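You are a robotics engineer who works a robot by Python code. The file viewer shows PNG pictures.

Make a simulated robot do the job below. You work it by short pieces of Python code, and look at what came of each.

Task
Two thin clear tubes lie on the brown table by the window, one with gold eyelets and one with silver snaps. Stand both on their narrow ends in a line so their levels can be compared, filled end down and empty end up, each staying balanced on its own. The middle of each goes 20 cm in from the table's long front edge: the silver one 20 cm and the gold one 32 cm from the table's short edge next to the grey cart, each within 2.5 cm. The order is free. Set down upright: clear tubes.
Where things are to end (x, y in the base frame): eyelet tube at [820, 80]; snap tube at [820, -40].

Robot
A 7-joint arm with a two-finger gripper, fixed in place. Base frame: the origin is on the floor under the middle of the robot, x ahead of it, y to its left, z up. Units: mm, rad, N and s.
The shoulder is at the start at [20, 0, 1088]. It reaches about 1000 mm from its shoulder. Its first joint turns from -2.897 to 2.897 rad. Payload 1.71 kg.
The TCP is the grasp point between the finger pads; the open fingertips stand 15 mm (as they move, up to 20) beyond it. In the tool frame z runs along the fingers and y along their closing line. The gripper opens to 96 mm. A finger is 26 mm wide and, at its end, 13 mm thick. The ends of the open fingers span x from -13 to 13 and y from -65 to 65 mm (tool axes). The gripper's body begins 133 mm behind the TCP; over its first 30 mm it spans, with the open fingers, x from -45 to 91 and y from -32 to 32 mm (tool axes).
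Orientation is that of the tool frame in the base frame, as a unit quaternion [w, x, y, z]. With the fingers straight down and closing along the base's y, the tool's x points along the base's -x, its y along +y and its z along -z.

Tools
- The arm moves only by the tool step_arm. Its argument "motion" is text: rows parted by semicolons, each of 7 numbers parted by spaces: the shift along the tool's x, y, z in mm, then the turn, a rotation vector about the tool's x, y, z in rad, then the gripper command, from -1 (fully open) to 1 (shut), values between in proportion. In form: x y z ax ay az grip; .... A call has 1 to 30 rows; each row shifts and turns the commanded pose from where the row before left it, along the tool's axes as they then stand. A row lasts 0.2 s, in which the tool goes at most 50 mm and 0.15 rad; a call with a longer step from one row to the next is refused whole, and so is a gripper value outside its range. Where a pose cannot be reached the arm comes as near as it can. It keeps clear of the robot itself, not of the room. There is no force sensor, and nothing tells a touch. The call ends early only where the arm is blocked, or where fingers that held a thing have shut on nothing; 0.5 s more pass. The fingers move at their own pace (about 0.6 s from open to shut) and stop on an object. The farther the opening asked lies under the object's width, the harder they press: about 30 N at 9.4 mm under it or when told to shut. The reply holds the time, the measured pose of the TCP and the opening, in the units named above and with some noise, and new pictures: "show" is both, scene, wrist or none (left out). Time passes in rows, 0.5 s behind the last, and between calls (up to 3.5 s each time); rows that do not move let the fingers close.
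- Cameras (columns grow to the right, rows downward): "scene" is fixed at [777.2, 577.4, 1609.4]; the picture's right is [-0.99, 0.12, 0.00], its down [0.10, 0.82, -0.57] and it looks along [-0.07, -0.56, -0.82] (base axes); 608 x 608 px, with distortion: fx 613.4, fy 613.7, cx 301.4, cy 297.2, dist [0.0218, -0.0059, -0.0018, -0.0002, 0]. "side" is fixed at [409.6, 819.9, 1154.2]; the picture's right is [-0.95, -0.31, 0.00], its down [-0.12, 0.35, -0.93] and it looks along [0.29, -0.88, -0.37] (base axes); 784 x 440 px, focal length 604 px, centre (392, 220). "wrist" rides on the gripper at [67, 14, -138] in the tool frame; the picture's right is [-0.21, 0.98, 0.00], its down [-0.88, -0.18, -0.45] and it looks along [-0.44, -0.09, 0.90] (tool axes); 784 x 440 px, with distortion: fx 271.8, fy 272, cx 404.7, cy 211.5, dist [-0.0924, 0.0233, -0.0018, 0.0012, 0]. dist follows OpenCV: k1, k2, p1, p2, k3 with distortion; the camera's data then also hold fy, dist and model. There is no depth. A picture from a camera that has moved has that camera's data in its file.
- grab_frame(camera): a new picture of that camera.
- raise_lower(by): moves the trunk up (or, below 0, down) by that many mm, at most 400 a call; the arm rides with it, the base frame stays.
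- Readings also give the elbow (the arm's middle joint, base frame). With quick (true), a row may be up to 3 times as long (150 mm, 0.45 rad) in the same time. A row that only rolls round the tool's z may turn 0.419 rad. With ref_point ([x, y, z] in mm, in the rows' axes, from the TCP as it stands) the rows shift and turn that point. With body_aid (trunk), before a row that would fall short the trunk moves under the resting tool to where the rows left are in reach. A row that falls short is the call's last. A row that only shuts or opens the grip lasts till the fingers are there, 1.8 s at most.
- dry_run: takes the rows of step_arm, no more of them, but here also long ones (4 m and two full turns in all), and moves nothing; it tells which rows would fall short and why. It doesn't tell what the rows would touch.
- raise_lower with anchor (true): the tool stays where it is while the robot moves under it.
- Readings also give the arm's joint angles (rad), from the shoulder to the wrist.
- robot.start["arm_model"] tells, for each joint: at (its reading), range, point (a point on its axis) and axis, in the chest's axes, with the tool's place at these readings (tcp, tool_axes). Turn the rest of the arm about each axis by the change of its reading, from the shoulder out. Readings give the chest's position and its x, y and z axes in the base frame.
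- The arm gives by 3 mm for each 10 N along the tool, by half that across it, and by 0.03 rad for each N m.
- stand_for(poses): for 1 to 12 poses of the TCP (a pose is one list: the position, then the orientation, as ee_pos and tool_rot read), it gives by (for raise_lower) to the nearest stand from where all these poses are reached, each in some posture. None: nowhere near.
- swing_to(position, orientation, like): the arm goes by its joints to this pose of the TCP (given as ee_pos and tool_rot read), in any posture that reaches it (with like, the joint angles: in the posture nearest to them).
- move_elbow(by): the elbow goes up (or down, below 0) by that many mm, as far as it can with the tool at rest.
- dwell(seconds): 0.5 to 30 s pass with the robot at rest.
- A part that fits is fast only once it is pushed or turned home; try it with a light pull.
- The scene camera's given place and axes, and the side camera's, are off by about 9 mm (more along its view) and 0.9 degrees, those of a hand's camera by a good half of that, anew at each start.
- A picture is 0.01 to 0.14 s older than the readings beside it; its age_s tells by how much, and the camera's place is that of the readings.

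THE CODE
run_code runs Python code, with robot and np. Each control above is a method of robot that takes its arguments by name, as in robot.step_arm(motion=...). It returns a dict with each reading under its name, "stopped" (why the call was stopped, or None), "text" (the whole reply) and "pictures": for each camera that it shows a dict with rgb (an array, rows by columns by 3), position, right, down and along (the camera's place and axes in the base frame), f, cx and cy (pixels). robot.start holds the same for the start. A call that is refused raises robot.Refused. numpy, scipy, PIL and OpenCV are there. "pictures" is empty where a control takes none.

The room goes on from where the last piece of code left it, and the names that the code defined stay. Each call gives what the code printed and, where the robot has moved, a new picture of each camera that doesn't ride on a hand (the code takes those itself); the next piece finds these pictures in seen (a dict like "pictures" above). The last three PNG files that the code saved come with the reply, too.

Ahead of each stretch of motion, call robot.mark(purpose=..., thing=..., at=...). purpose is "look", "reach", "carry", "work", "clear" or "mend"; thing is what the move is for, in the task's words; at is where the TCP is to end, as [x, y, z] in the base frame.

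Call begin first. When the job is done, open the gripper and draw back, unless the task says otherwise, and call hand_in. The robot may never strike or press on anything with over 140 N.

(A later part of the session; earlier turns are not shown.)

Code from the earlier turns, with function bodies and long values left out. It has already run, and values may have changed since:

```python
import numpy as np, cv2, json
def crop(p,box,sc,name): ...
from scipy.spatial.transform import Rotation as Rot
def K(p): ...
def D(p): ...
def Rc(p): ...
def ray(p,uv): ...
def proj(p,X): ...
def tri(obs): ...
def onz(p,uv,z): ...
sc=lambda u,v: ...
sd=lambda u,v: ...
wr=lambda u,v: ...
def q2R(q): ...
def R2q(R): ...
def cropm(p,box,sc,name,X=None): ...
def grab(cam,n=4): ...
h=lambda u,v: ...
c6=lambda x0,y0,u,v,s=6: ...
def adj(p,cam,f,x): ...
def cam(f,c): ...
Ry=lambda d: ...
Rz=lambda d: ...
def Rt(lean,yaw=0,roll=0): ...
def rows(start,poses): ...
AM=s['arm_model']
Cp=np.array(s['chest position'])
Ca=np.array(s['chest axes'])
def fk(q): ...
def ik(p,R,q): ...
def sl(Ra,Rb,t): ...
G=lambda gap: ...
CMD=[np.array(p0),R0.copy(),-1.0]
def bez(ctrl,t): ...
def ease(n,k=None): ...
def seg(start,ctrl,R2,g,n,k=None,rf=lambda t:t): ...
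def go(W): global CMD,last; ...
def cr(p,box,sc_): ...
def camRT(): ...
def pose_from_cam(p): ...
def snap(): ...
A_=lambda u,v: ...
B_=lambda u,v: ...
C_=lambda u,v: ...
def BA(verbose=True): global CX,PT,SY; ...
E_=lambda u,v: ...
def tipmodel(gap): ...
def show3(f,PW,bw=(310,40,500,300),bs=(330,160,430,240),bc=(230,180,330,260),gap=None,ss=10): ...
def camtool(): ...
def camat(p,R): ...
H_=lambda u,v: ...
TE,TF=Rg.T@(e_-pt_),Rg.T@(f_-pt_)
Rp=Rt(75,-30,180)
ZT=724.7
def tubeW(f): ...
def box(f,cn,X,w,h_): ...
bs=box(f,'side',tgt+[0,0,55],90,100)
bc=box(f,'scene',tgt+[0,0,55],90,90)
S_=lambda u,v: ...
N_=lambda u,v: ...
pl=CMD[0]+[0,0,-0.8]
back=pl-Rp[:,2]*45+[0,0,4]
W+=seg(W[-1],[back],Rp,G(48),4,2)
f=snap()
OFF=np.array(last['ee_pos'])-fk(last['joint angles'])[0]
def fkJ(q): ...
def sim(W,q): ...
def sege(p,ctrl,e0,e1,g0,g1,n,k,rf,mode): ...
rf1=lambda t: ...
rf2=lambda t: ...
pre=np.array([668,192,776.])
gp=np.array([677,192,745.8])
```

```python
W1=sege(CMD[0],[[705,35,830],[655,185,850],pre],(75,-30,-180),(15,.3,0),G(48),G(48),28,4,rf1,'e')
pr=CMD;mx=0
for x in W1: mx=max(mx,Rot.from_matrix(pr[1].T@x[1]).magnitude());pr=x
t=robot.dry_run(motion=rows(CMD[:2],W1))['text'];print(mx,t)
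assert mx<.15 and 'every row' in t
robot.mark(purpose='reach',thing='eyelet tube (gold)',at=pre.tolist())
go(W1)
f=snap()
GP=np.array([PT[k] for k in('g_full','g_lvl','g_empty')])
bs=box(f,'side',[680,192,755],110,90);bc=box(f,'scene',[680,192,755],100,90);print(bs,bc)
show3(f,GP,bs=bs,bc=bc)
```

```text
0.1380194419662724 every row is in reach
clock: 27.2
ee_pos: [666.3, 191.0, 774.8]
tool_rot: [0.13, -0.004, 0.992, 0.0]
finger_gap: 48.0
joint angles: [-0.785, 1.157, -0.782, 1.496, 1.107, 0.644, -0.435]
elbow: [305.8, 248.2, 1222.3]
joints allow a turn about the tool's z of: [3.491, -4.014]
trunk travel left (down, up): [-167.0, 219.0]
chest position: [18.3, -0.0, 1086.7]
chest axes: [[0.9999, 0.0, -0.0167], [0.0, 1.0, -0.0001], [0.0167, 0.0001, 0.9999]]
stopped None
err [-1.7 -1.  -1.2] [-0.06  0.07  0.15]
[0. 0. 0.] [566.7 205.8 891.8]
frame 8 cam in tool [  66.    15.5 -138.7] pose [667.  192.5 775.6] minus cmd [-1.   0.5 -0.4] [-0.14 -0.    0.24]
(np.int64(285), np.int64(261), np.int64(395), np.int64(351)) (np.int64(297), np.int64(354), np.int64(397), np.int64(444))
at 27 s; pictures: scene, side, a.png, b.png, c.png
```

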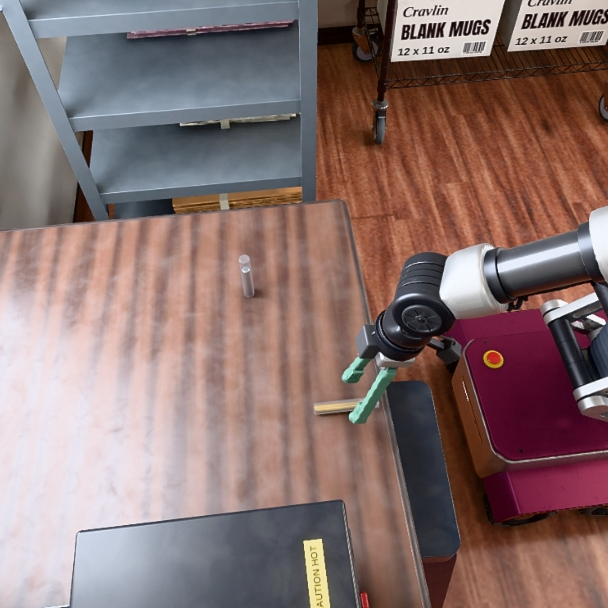

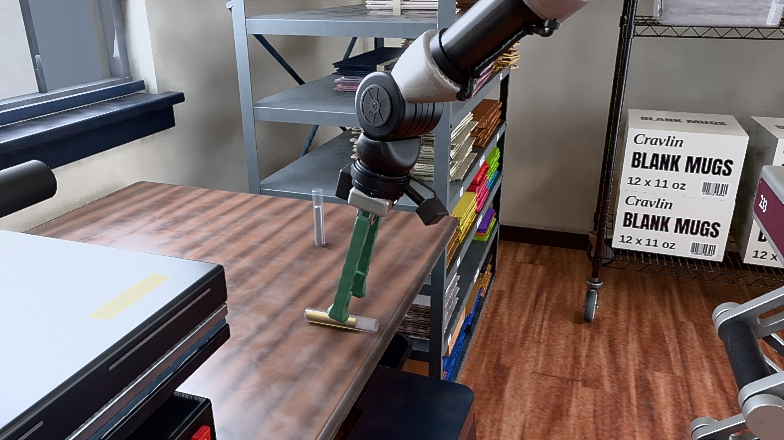

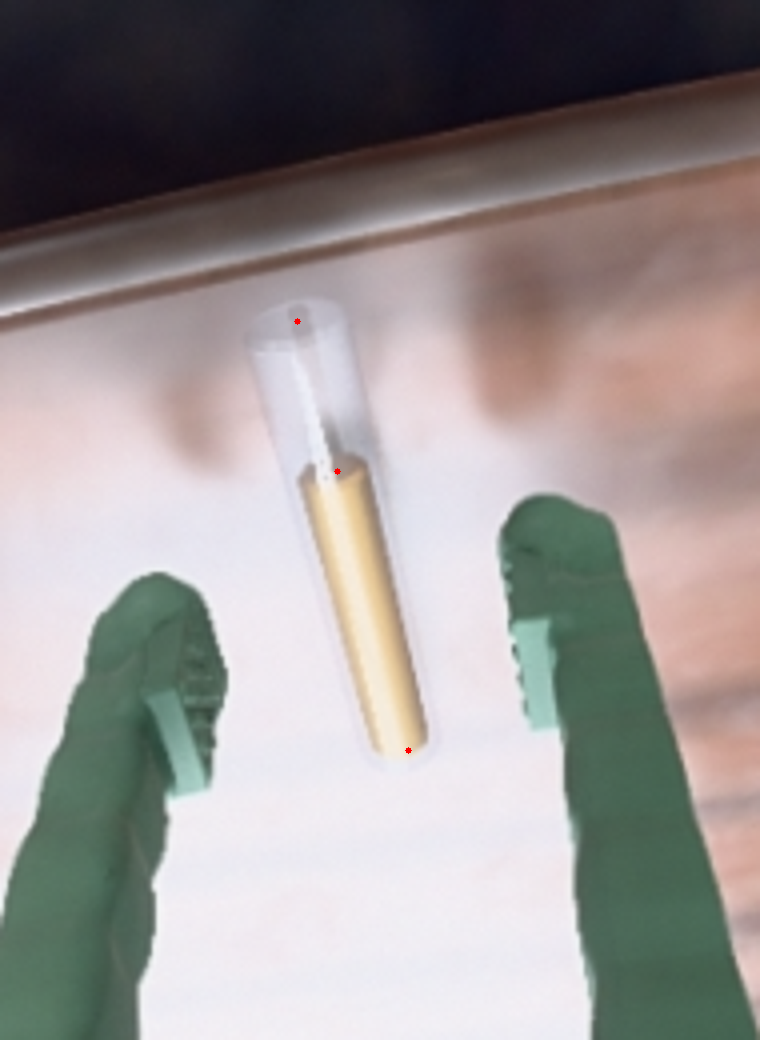

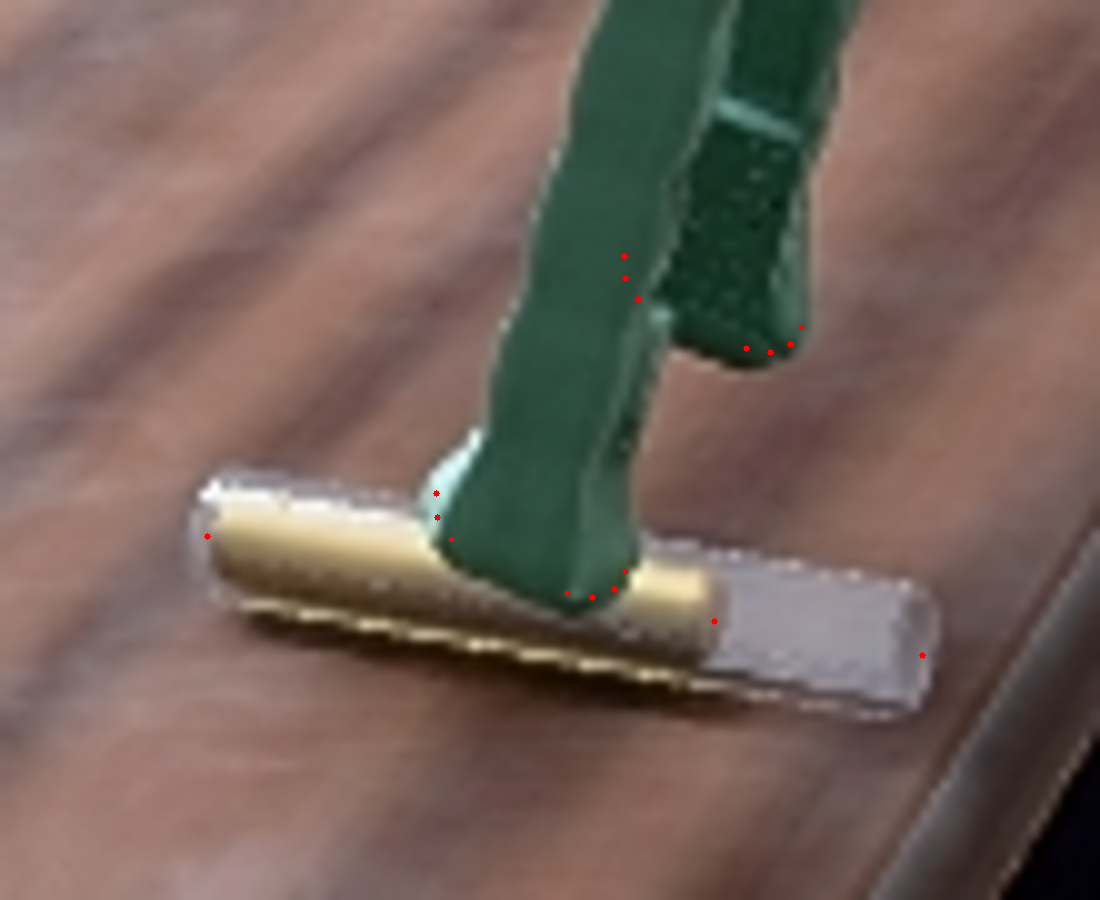

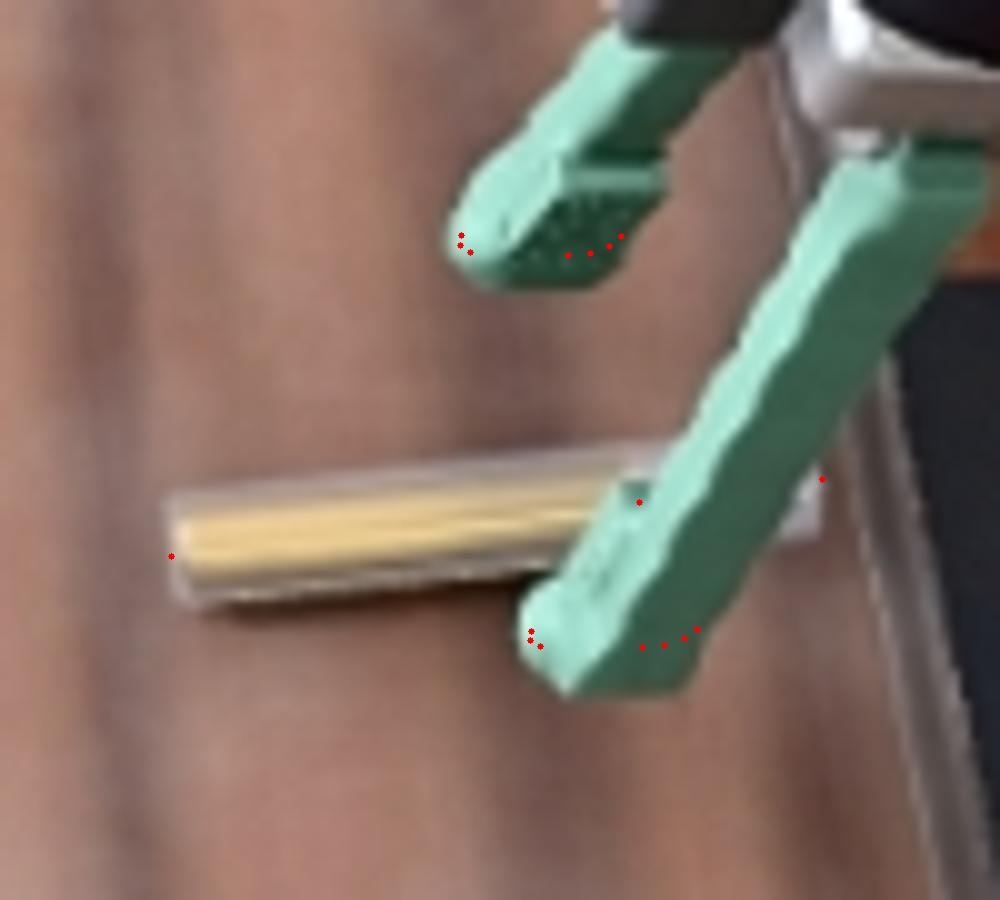

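```python
c=camat(CMD[0],CMD[1])
e_,l_,f_=[onz(c,H_(*uv),734.3) for uv in[(297,324),(335,470),(401,743)]];print(e_,l_,f_,np.linalg.norm(f_-e_))
yaw=np.degrees(np.arctan2(f_[1]-e_[1],f_[0]-e_[0]))+.35;print(yaw)
assert abs(yaw)<2
Rg=Rt(15,yaw)
gp=e_+(f_-e_)/np.linalg.norm(f_-e_)*47; gp[2]=747.4; gp[1]-=.3;print(gp)
robot.mark(purpose='reach',thing='eyelet tube (gold)',at=gp.tolist())
go(seg(CMD,[gp],Rg,G(34),5,2))
f=snap()
show3(f,GP,bs=bs,bc=bc)
```

```text
[631.48068604 191.40075877 734.3       ] [659.40632325 191.49916525 734.3       ] [729.5513599 190.6407206 734.3      ] 98.07361892085886
-0.09402781701587054
[678.47927467 190.73652429 747.4       ]
clock: 28.7
ee_pos: [678.1, 189.9, 747.0]
tool_rot: [0.127, -0.002, 0.992, -0.002]
finger_gap: 35.2
joint angles: [-0.75, 1.222, -0.761, 1.424, 1.107, 0.641, -0.407]
elbow: [321.2, 245.4, 1199.2]
joints allow a turn about the tool's z of: [3.491, -4.014]
trunk travel left (down, up): [-167.0, 219.0]
chest position: [18.2, -0.0, 1086.7]
chest axes: [[0.9999, 0.0, -0.0166], [0.0, 1.0, -0.0001], [0.0166, 0.0001, 0.9999]]
stopped None
err [-0.4 -0.8 -0.4] [-0.26  0.41  0.29]
[0. 0. 0.] [576.8 205.2 863.4]
frame 9 cam in tool [  68.6   15.1 -138.2] pose [676.2 191.  746.5] minus cmd [-2.3  0.2 -0.9] [-0.24  0.43  0.25]
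at 29 s; pictures: scene, side, a.png, b.png, c.png
```

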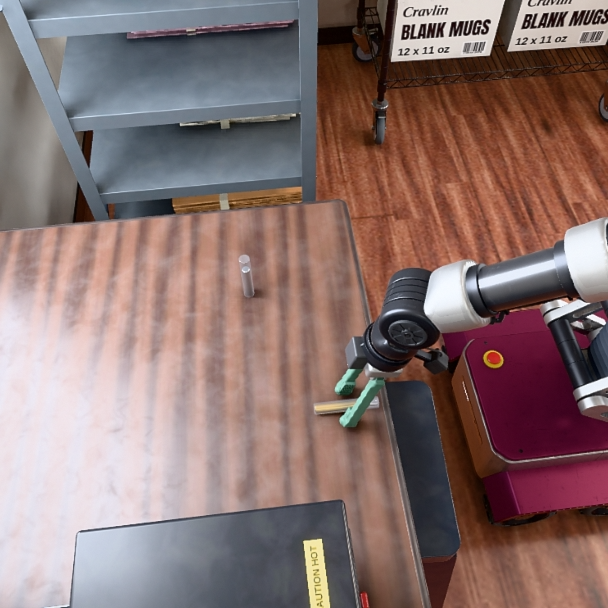

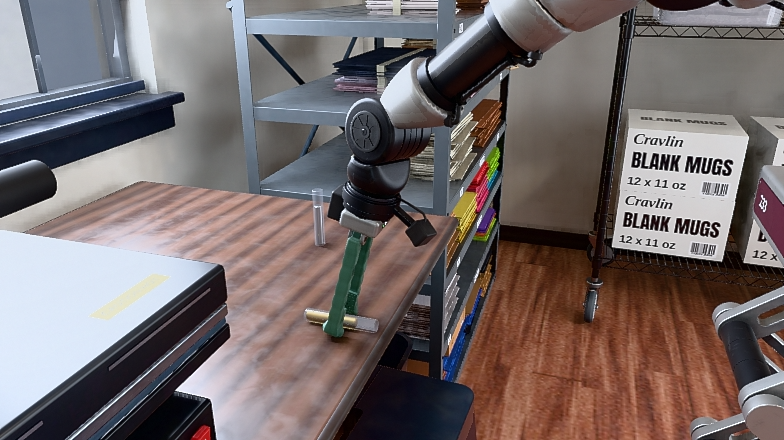

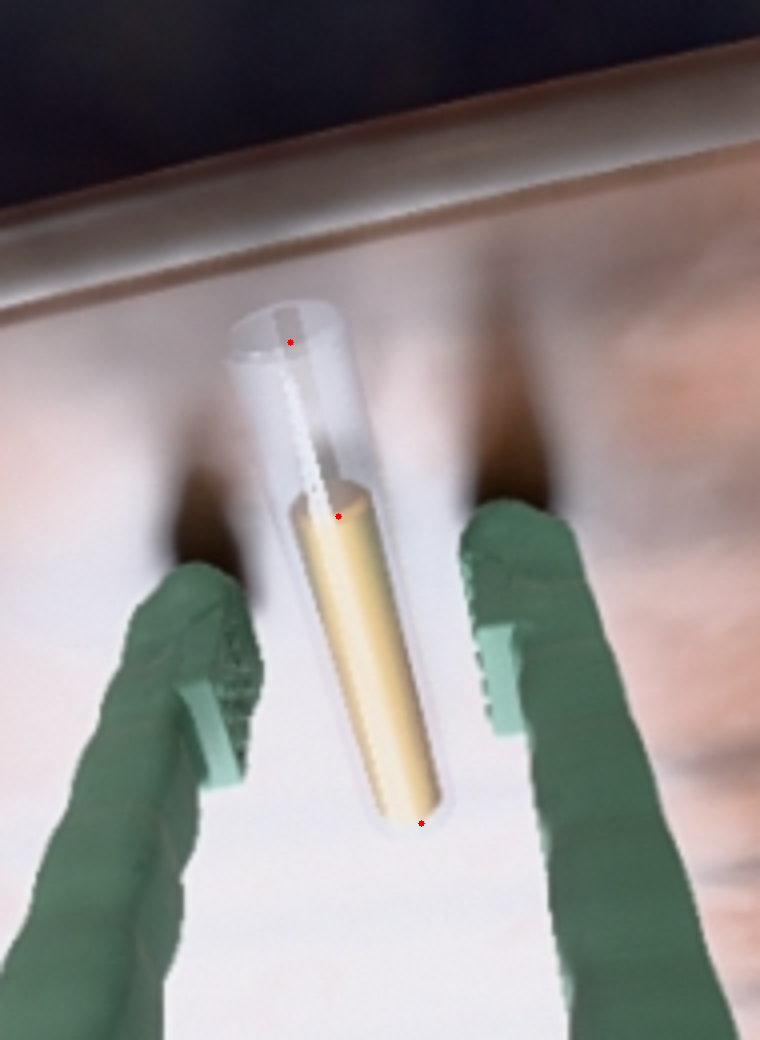

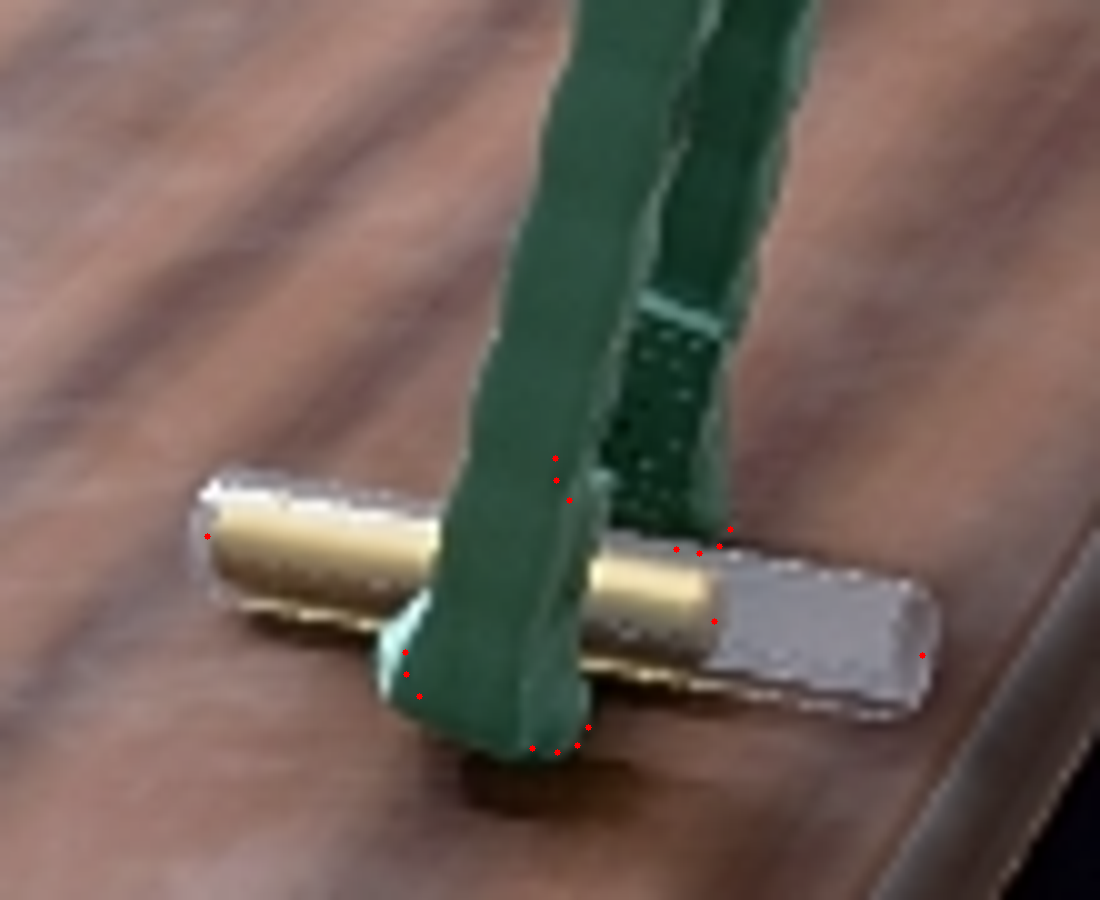

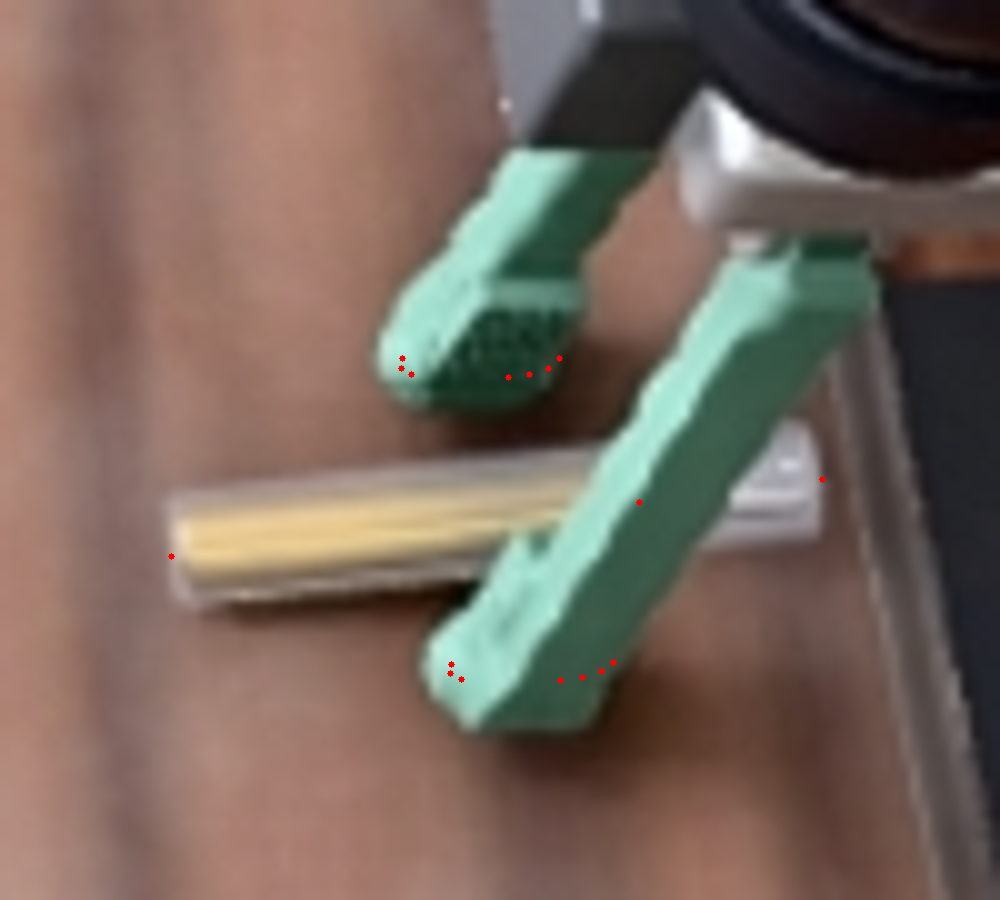

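```python
gp=CMD[0]+[0,0,-0.6]
robot.mark(purpose='reach',thing='eyelet tube (gold)',at=gp.tolist())
go([(gp,Rg,G(26)),(gp,Rg,G(12.3))])
f=snap()
show3(f,tubeW(f),bs=bs,bc=bc)
Rp=Rt(75,-40,180);tgt=np.array([817,78,ZT]);pp=tgt-Rp@TF;hov=pp+[0,0,18];print(hov)
W=seg(CMD,[CMD[0]+[-5,0,75],[730,130,850],hov+[-5,5,50],hov],Rp,CMD[2],28,5,rf=rf2)
pr=CMD
for x in W:
    print(x[0].round(),round(Rot.from_matrix(pr[1].T@x[1]).magnitude(),3),round((x[0]+x[1]@TF)[2]-ZT),(x[0]+x[1]@[0,0,-270]).round(),(x[0]+x[1]@[91,14,-155]).round());pr=x
print(robot.dry_run(motion=rows(CMD[:2],W))['text'])
print(sim(W+[(pp-Rp[:,2]*d,Rp,0) for d in(0,30,60,90,120)],last['joint angles'])[-7:].round(2))
```

```text
clock: 29.8
ee_pos: [675.7, 190.8, 746.1]
tool_rot: [0.13, 0.0, 0.992, -0.001]
finger_gap: 17.8
joint angles: [-0.75, 1.218, -0.754, 1.433, 1.114, 0.63, -0.415]
elbow: [322.1, 246.2, 1200.5]
joints allow a turn about the tool's z of: [3.491, -4.014]
trunk travel left (down, up): [-167.0, 219.0]
chest position: [18.2, 0.1, 1086.7]
chest axes: [[0.9999, 0.0, -0.0166], [0.0, 1.0, -0.0002], [0.0166, 0.0002, 0.9999]]
stopped None
err [-2.8  0.1 -0.7] [-0.11  0.07  0.08]
[0. 0. 0.] [577.  204.4 862.8]
frame 10 cam in tool [  65.3   13.3 -138.2] pose [677.1 190.2 746.5] minus cmd [-1.4 -0.6 -0.3] [-0.14  0.05  0.13]
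[806.55963836  86.40436079 797.20381417]
[678. 191. 749.] 0.0 10 [ 608.  191. 1009.] [550. 205. 875.]
[678. 191. 753.] 0.0 15 [ 608.  191. 1014.] [550. 205. 879.]
[678. 190. 759.] 0.006 21 [ 609.  191. 1020.] [550. 204. 886.]
[679. 189. 768.] 0.052 29 [ 613.  197. 1029.] [552. 203. 895.]
[681. 186. 778.] 0.067 38 [ 618.  203. 1040.] [556. 201. 907.]
[684. 183. 787.] 0.121 46 [ 627.  217. 1049.] [561. 198. 919.]
[688. 179. 796.] 0.128 52 [ 636.  230. 1056.] [568. 194. 930.]
[693. 174. 804.] 0.128 57 [ 644.  244. 1060.] [576. 191. 940.]
[698. 168. 811.] 0.128 61 [ 651.  256. 1062.] [584. 187. 949.]
[705. 162. 817.] 0.128 65 [ 656.  268. 1061.] [594. 184. 957.]
[712. 156. 822.] 0.128 67 [ 661.  278. 1058.] [603. 180. 964.]
[719. 150. 826.] 0.128 68 [ 665.  287. 1052.] [613. 177. 969.]
[727. 143. 830.] 0.128 69 [ 667.  295. 1045.] [623. 174. 974.]
[735. 137. 833.] 0.128 69 [ 668.  301. 1036.] [633. 171. 977.]
[744. 130. 834.] 0.128 68 [ 668.  306. 1025.] [642. 168. 979.]
[752. 124. 835.] 0.128 66 [ 666.  308. 1013.] [652. 166. 979.]
[760. 118. 835.] 0.128 64 [663. 309. 999.] [661. 163. 979.]
[768. 112. 834.] 0.128 61 [659. 308. 985.] [669. 162. 977.]
[776. 107. 833.] 0.128 57 [654. 306. 969.] [677. 160. 974.]
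[783. 102. 830.] 0.128 53 [648. 301. 953.] [683. 159. 969.]
[789.  98. 826.] 0.128 48 [641. 295. 937.] [689. 158. 964.]
[795.  94. 822.] 0.128 43 [633. 287. 921.] [694. 158. 957.]
[799.  91. 817.] 0.128 37 [624. 277. 904.] [697. 157. 950.]
[803.  89. 811.] 0.114 31 [616. 267. 889.] [699. 157. 941.]
[805.  88. 805.] 0.052 26 [612. 261. 880.] [700. 157. 935.]
[806.  87. 801.] 0.038 22 [610. 258. 873.] [701. 157. 930.]
[806.  87. 798.] 0.024 19 [608. 255. 869.] [701. 157. 927.]
[807.  86. 797.] 0.01 18 [607. 254. 867.] [701. 157. 925.]
every row is in reach
[[-0.91  1.77 -1.27  1.12 -0.08  0.44 -1.29]
 [-0.91  1.77 -1.27  1.13 -0.08  0.43 -1.29]
 [-0.9   1.81 -1.28  1.09 -0.07  0.45 -1.27]
 [-0.98  1.79 -1.26  1.18 -0.07  0.44 -1.27]
 [-1.05  1.77 -1.25  1.25 -0.06  0.44 -1.27]
 [-1.12  1.75 -1.24  1.32 -0.06  0.44 -1.27]
 [-1.19  1.72 -1.23  1.38 -0.06  0.46 -1.27]]
at 30 s; pictures: scene, side, a.png, b.png, c.png
```

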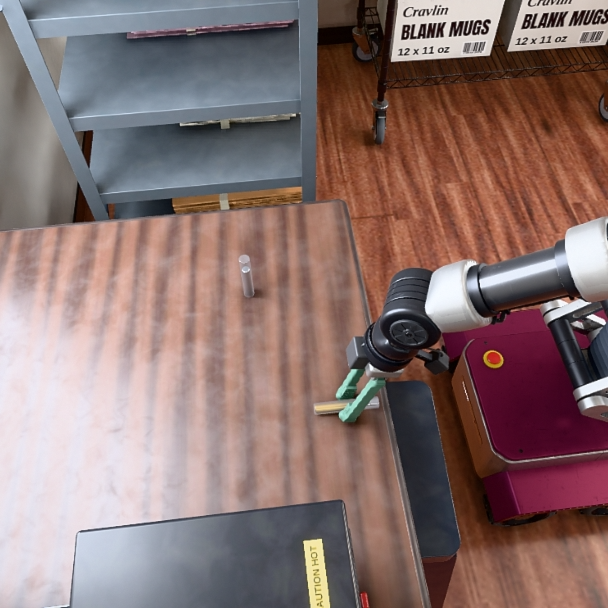

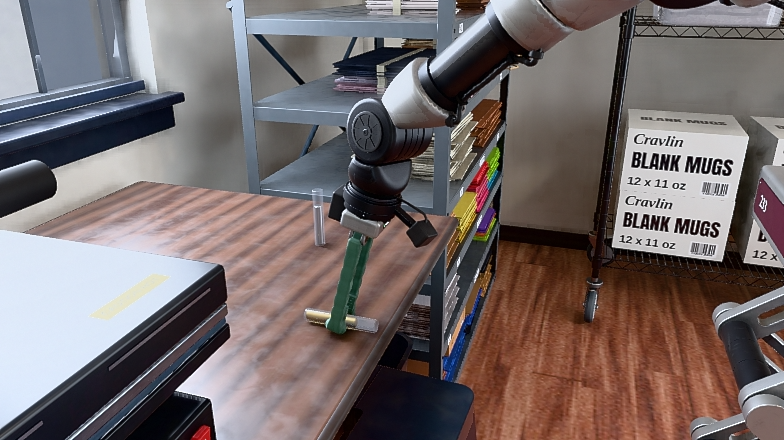

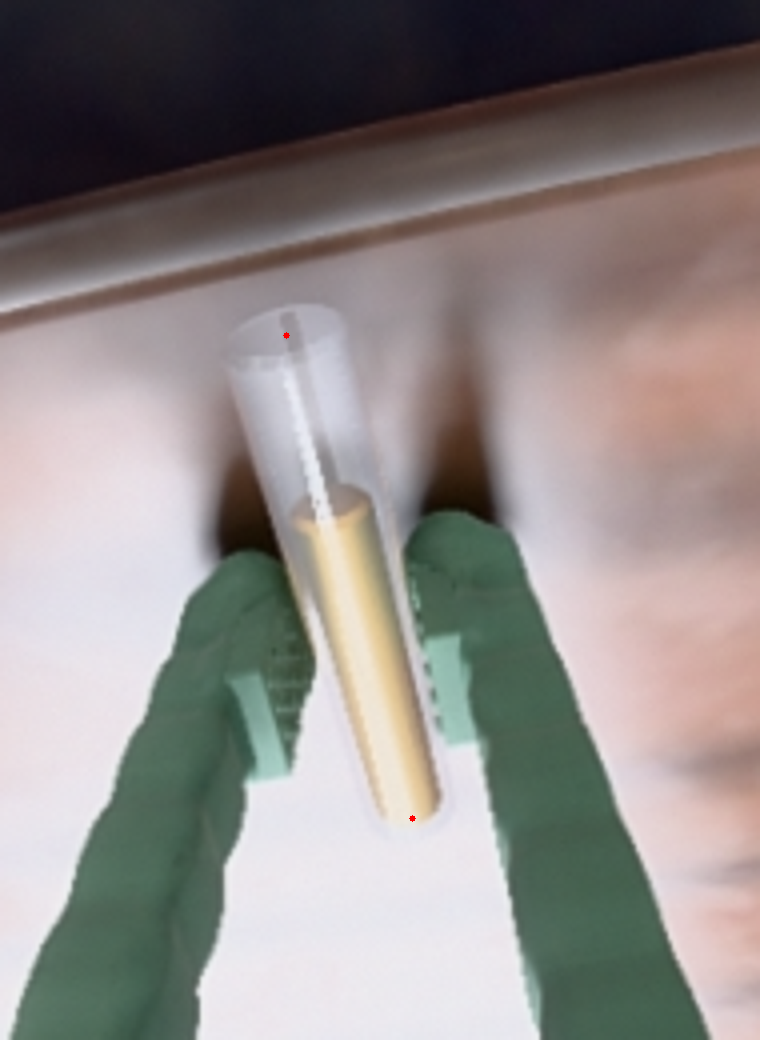

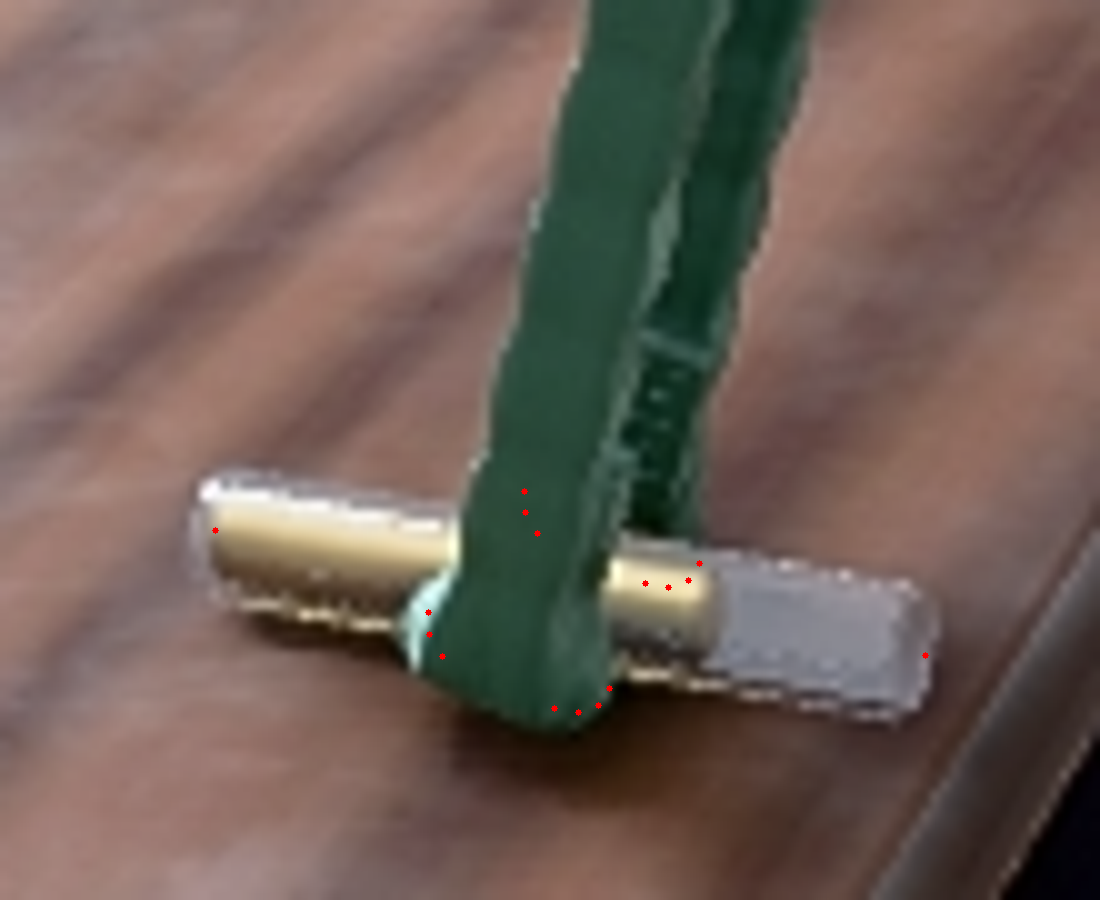

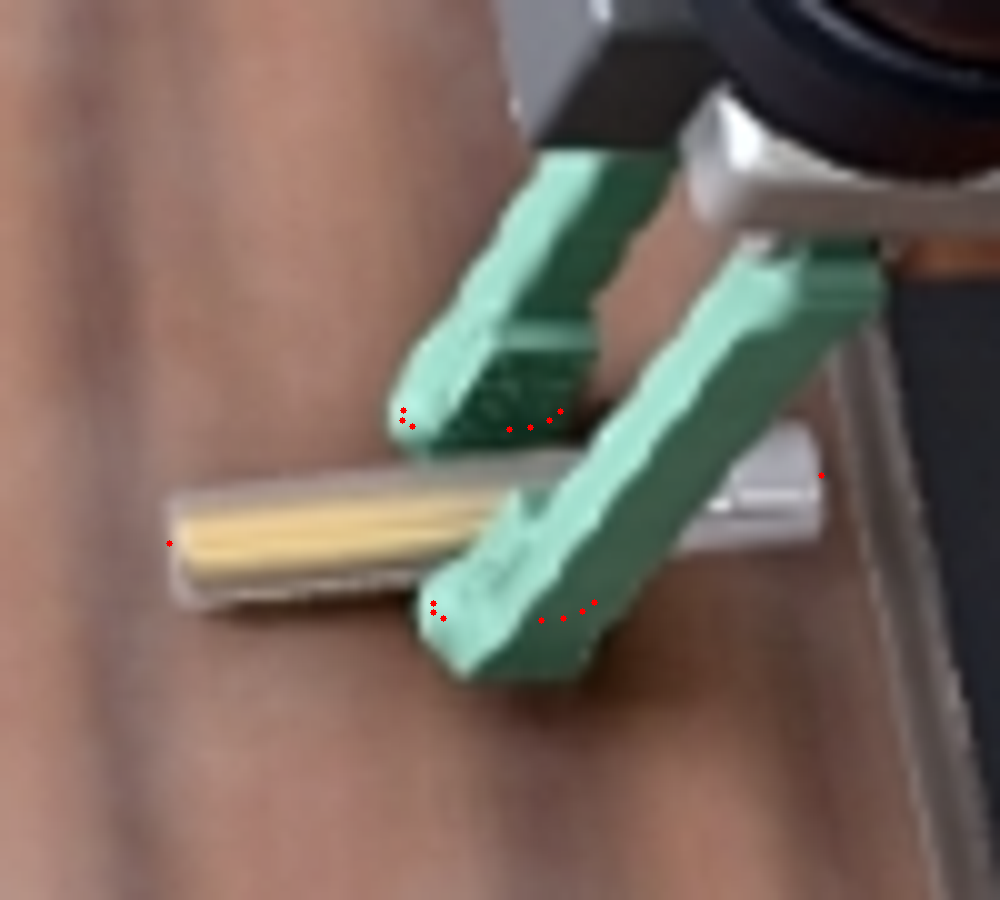

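```python
Rp=Rt(75,-38,180);pp=tgt-Rp@TF;hov=pp+[0,0,18]
W=seg(CMD,[CMD[0]+[-5,-5,75],[715,85,855],hov+[-10,0,50],hov],Rp,CMD[2],28,5,rf=rf2)
print(min(np.linalg.norm(x[0]+x[1]@[0,0,-270]-[718,376,896]) for x in W), min((x[0]+x[1]@t)[1] for x in W for t in(TF,TE)))
t=robot.dry_run(motion=rows(CMD[:2],W))['text'];assert 'every row' in t
robot.mark(purpose='carry',thing='eyelet tube (gold)',at=hov.tolist())
go(W)
f=snap()
bs=box(f,'side',tgt+[0,0,55],90,100);bc=box(f,'scene',tgt+[0,0,55],90,90);print(bs,bc)
show3(f,tubeW(f),bs=bs,bc=bc)
```

```text
134.84423244406165 61.3565420846284
clock: 35.6
ee_pos: [804.5, 86.6, 796.0]
tool_rot: [0.198, 0.749, -0.258, 0.577]
finger_gap: 17.8
joint angles: [-0.941, 1.794, -1.292, 1.183, -0.094, 0.365, -1.248]
elbow: [280.9, 296.4, 988.7]
joints allow a turn about the tool's z of: [4.887, -2.269]
trunk travel left (down, up): [-167.0, 219.0]
chest position: [18.3, -0.0, 1087.2]
chest axes: [[0.9999, 0.0, -0.0168], [0.0, 1.0, -0.0001], [0.0168, 0.0001, 0.9999]]
stopped None
err [-1.8  0.6 -1.2] [-0.07 -0.19  0.04]
[0. 0. 0.] [705.2 146.1 896.5]
frame 11 cam in tool [  67.8   14.1 -136.8] pose [805.6  85.4 796.6] minus cmd [-0.7 -0.6 -0.6] [-0.09 -0.11  0.01]
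(np.int64(240), np.int64(192), np.int64(330), np.int64(292)) (np.int64(206), np.int64(291), np.int64(296), np.int64(381))
at 36 s; pictures: scene, side, a.png, b.png, c.png
```

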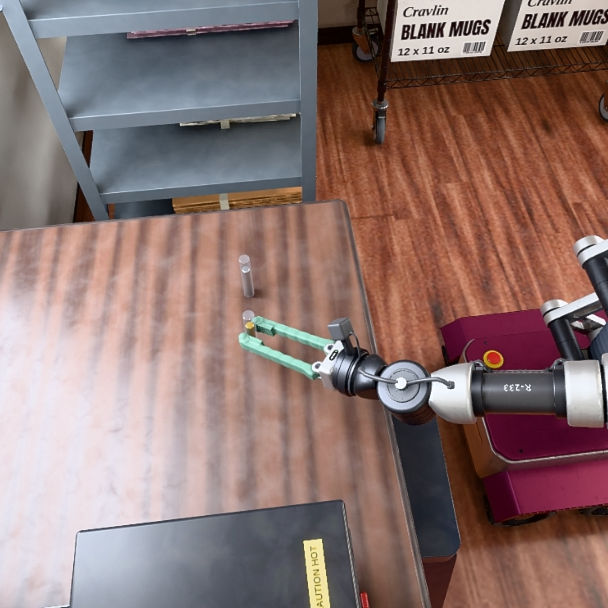

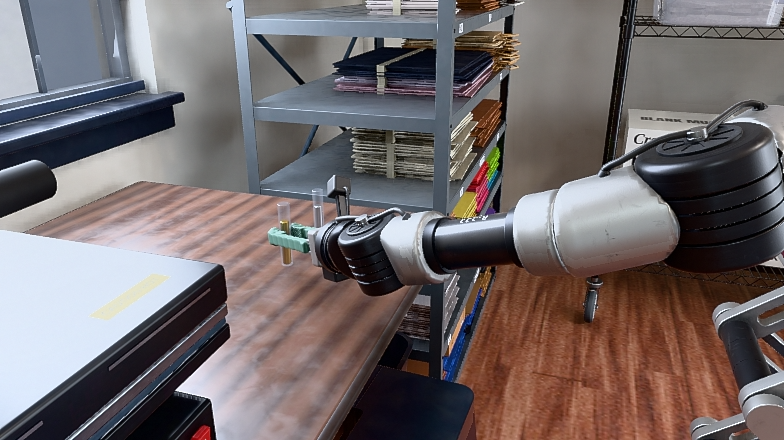

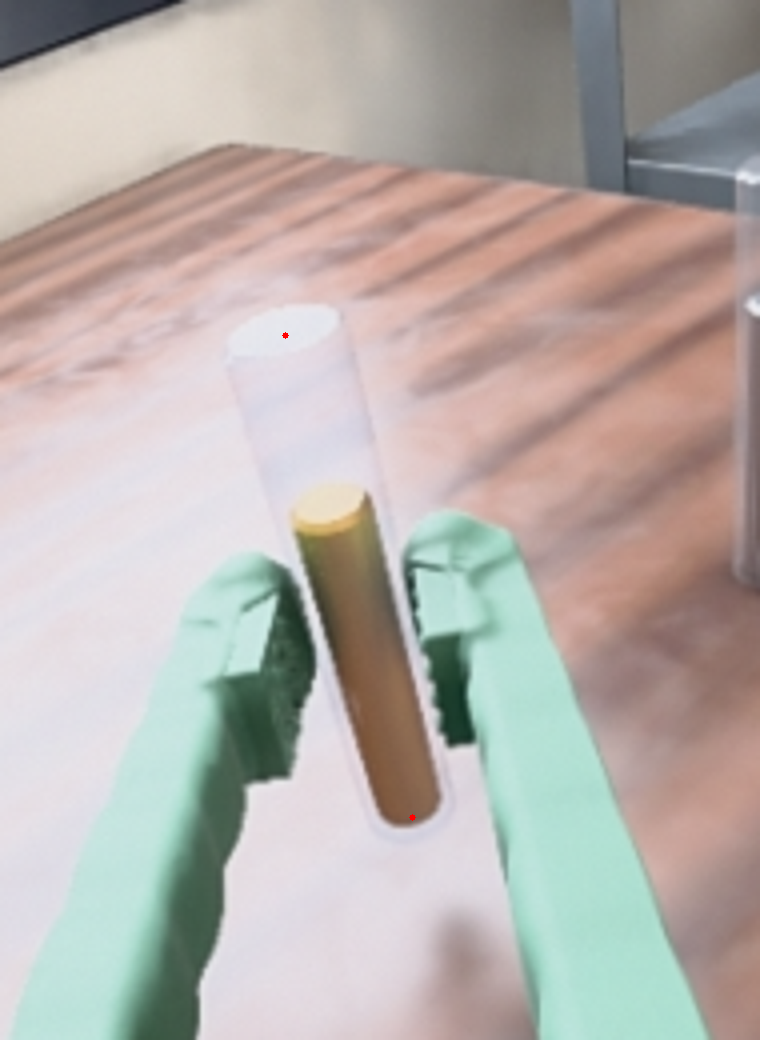

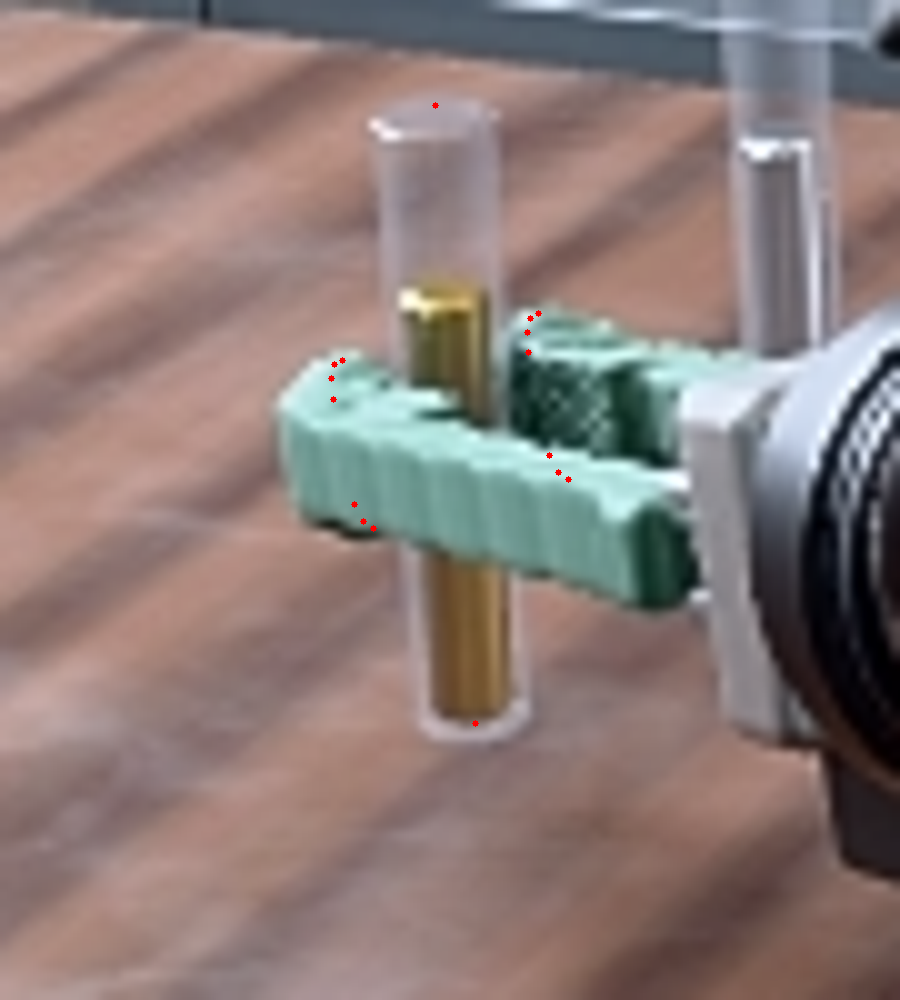

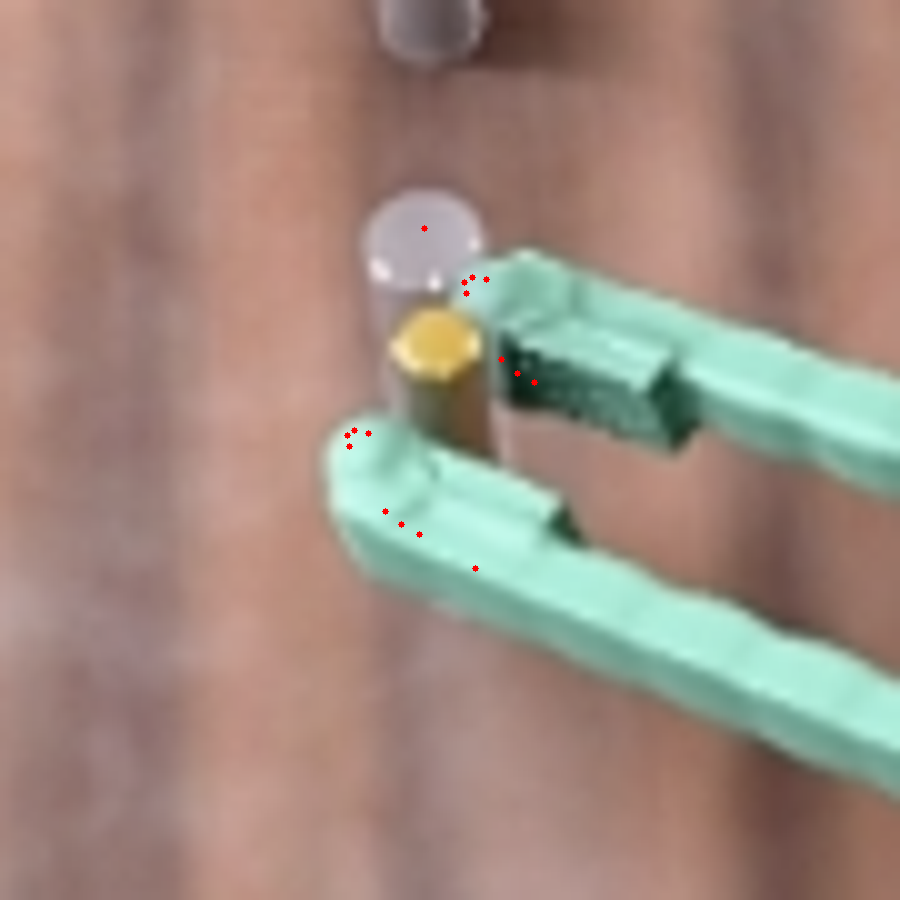

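```python
cs,cn_=cam(f,'side'),cam(f,'scene')
gt=tri([(cs,S_(435,120)),(cn_,N_(423,240))]);gl=tri([(cs,S_(443,297)),(cn_,N_(436,343))])
st=tri([(cs,c6(273,164,444,264,10)),(cn_,c6(201,230,433,292,10))]);sl_=tri([(cs,c6(273,164,449,427,10)),(cn_,c6(201,230,448,396,10))])
print(gt,gl,st,sl_,sep='\n')
print('bottom if vertical',(proj(cs,gt[0]-[0,0,99])[0]+.5-np.array(bs[:2]))*10)
dz=np.mean([gt[0][2]-st[0][2],gl[0][2]-sl_[0][2],796.3-779.3]);print(dz)
assert 15.5<dz<19.5
pl=CMD[0]+[0,0,-dz]
robot.mark(purpose='carry',thing='eyelet tube (gold)',at=pl.tolist())
go([(CMD[0]+(pl-CMD[0])*t,Rp,CMD[2]) for t in(.2,.5,.75,.9,1)])
f=snap()
show3(f,np.array([[*gt[0][:2],ZT],[*gt[0][:2],st[0][2]]]),bs=bs,bc=bc)
```

```text
(array([815.9,  77.2, 841.4]), [array([-0.2,  0.1]), array([ 0.1, -0.1])])
(array([816.5,  77.9, 813.2]), [array([-0.2,  0.1]), array([ 0.1, -0.1])])
(array([816.5, -42.8, 822.9]), [array([-0.1,  0. ]), array([ 0.1, -0.1])])
(array([817. , -43.3, 793.7]), [array([ 0.1, -0. ]), array([-0.1,  0.1])])
bottom if vertical [478.74997348 721.30179961]
18.333333333333332
clock: 37.0
ee_pos: [805.2, 85.7, 779.2]
tool_rot: [0.198, 0.749, -0.259, 0.577]
finger_gap: 17.8
joint angles: [-0.93, 1.827, -1.295, 1.145, -0.091, 0.384, -1.222]
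elbow: [282.6, 287.1, 974.4]
joints allow a turn about the tool's z of: [4.712, -2.269]
trunk travel left (down, up): [-167.0, 219.0]
chest position: [18.2, -0.0, 1087.2]
chest axes: [[0.9999, 0.0, -0.0167], [0.0, 1.0, -0.0001], [0.0167, 0.0001, 0.9999]]
stopped None
err [-1.1 -0.3  0.3] [-0.   -0.22 -0.05]
[0. 0. 0.] [705.2 146.4 879. ]
frame 12 cam in tool [  66.8   13.6 -137.8] pose [805.9  85.9 779.3] minus cmd [-0.3 -0.2  0.5] [-0.   -0.31 -0.01]
at 37 s; pictures: scene, side, a.png, b.png, c.png
```

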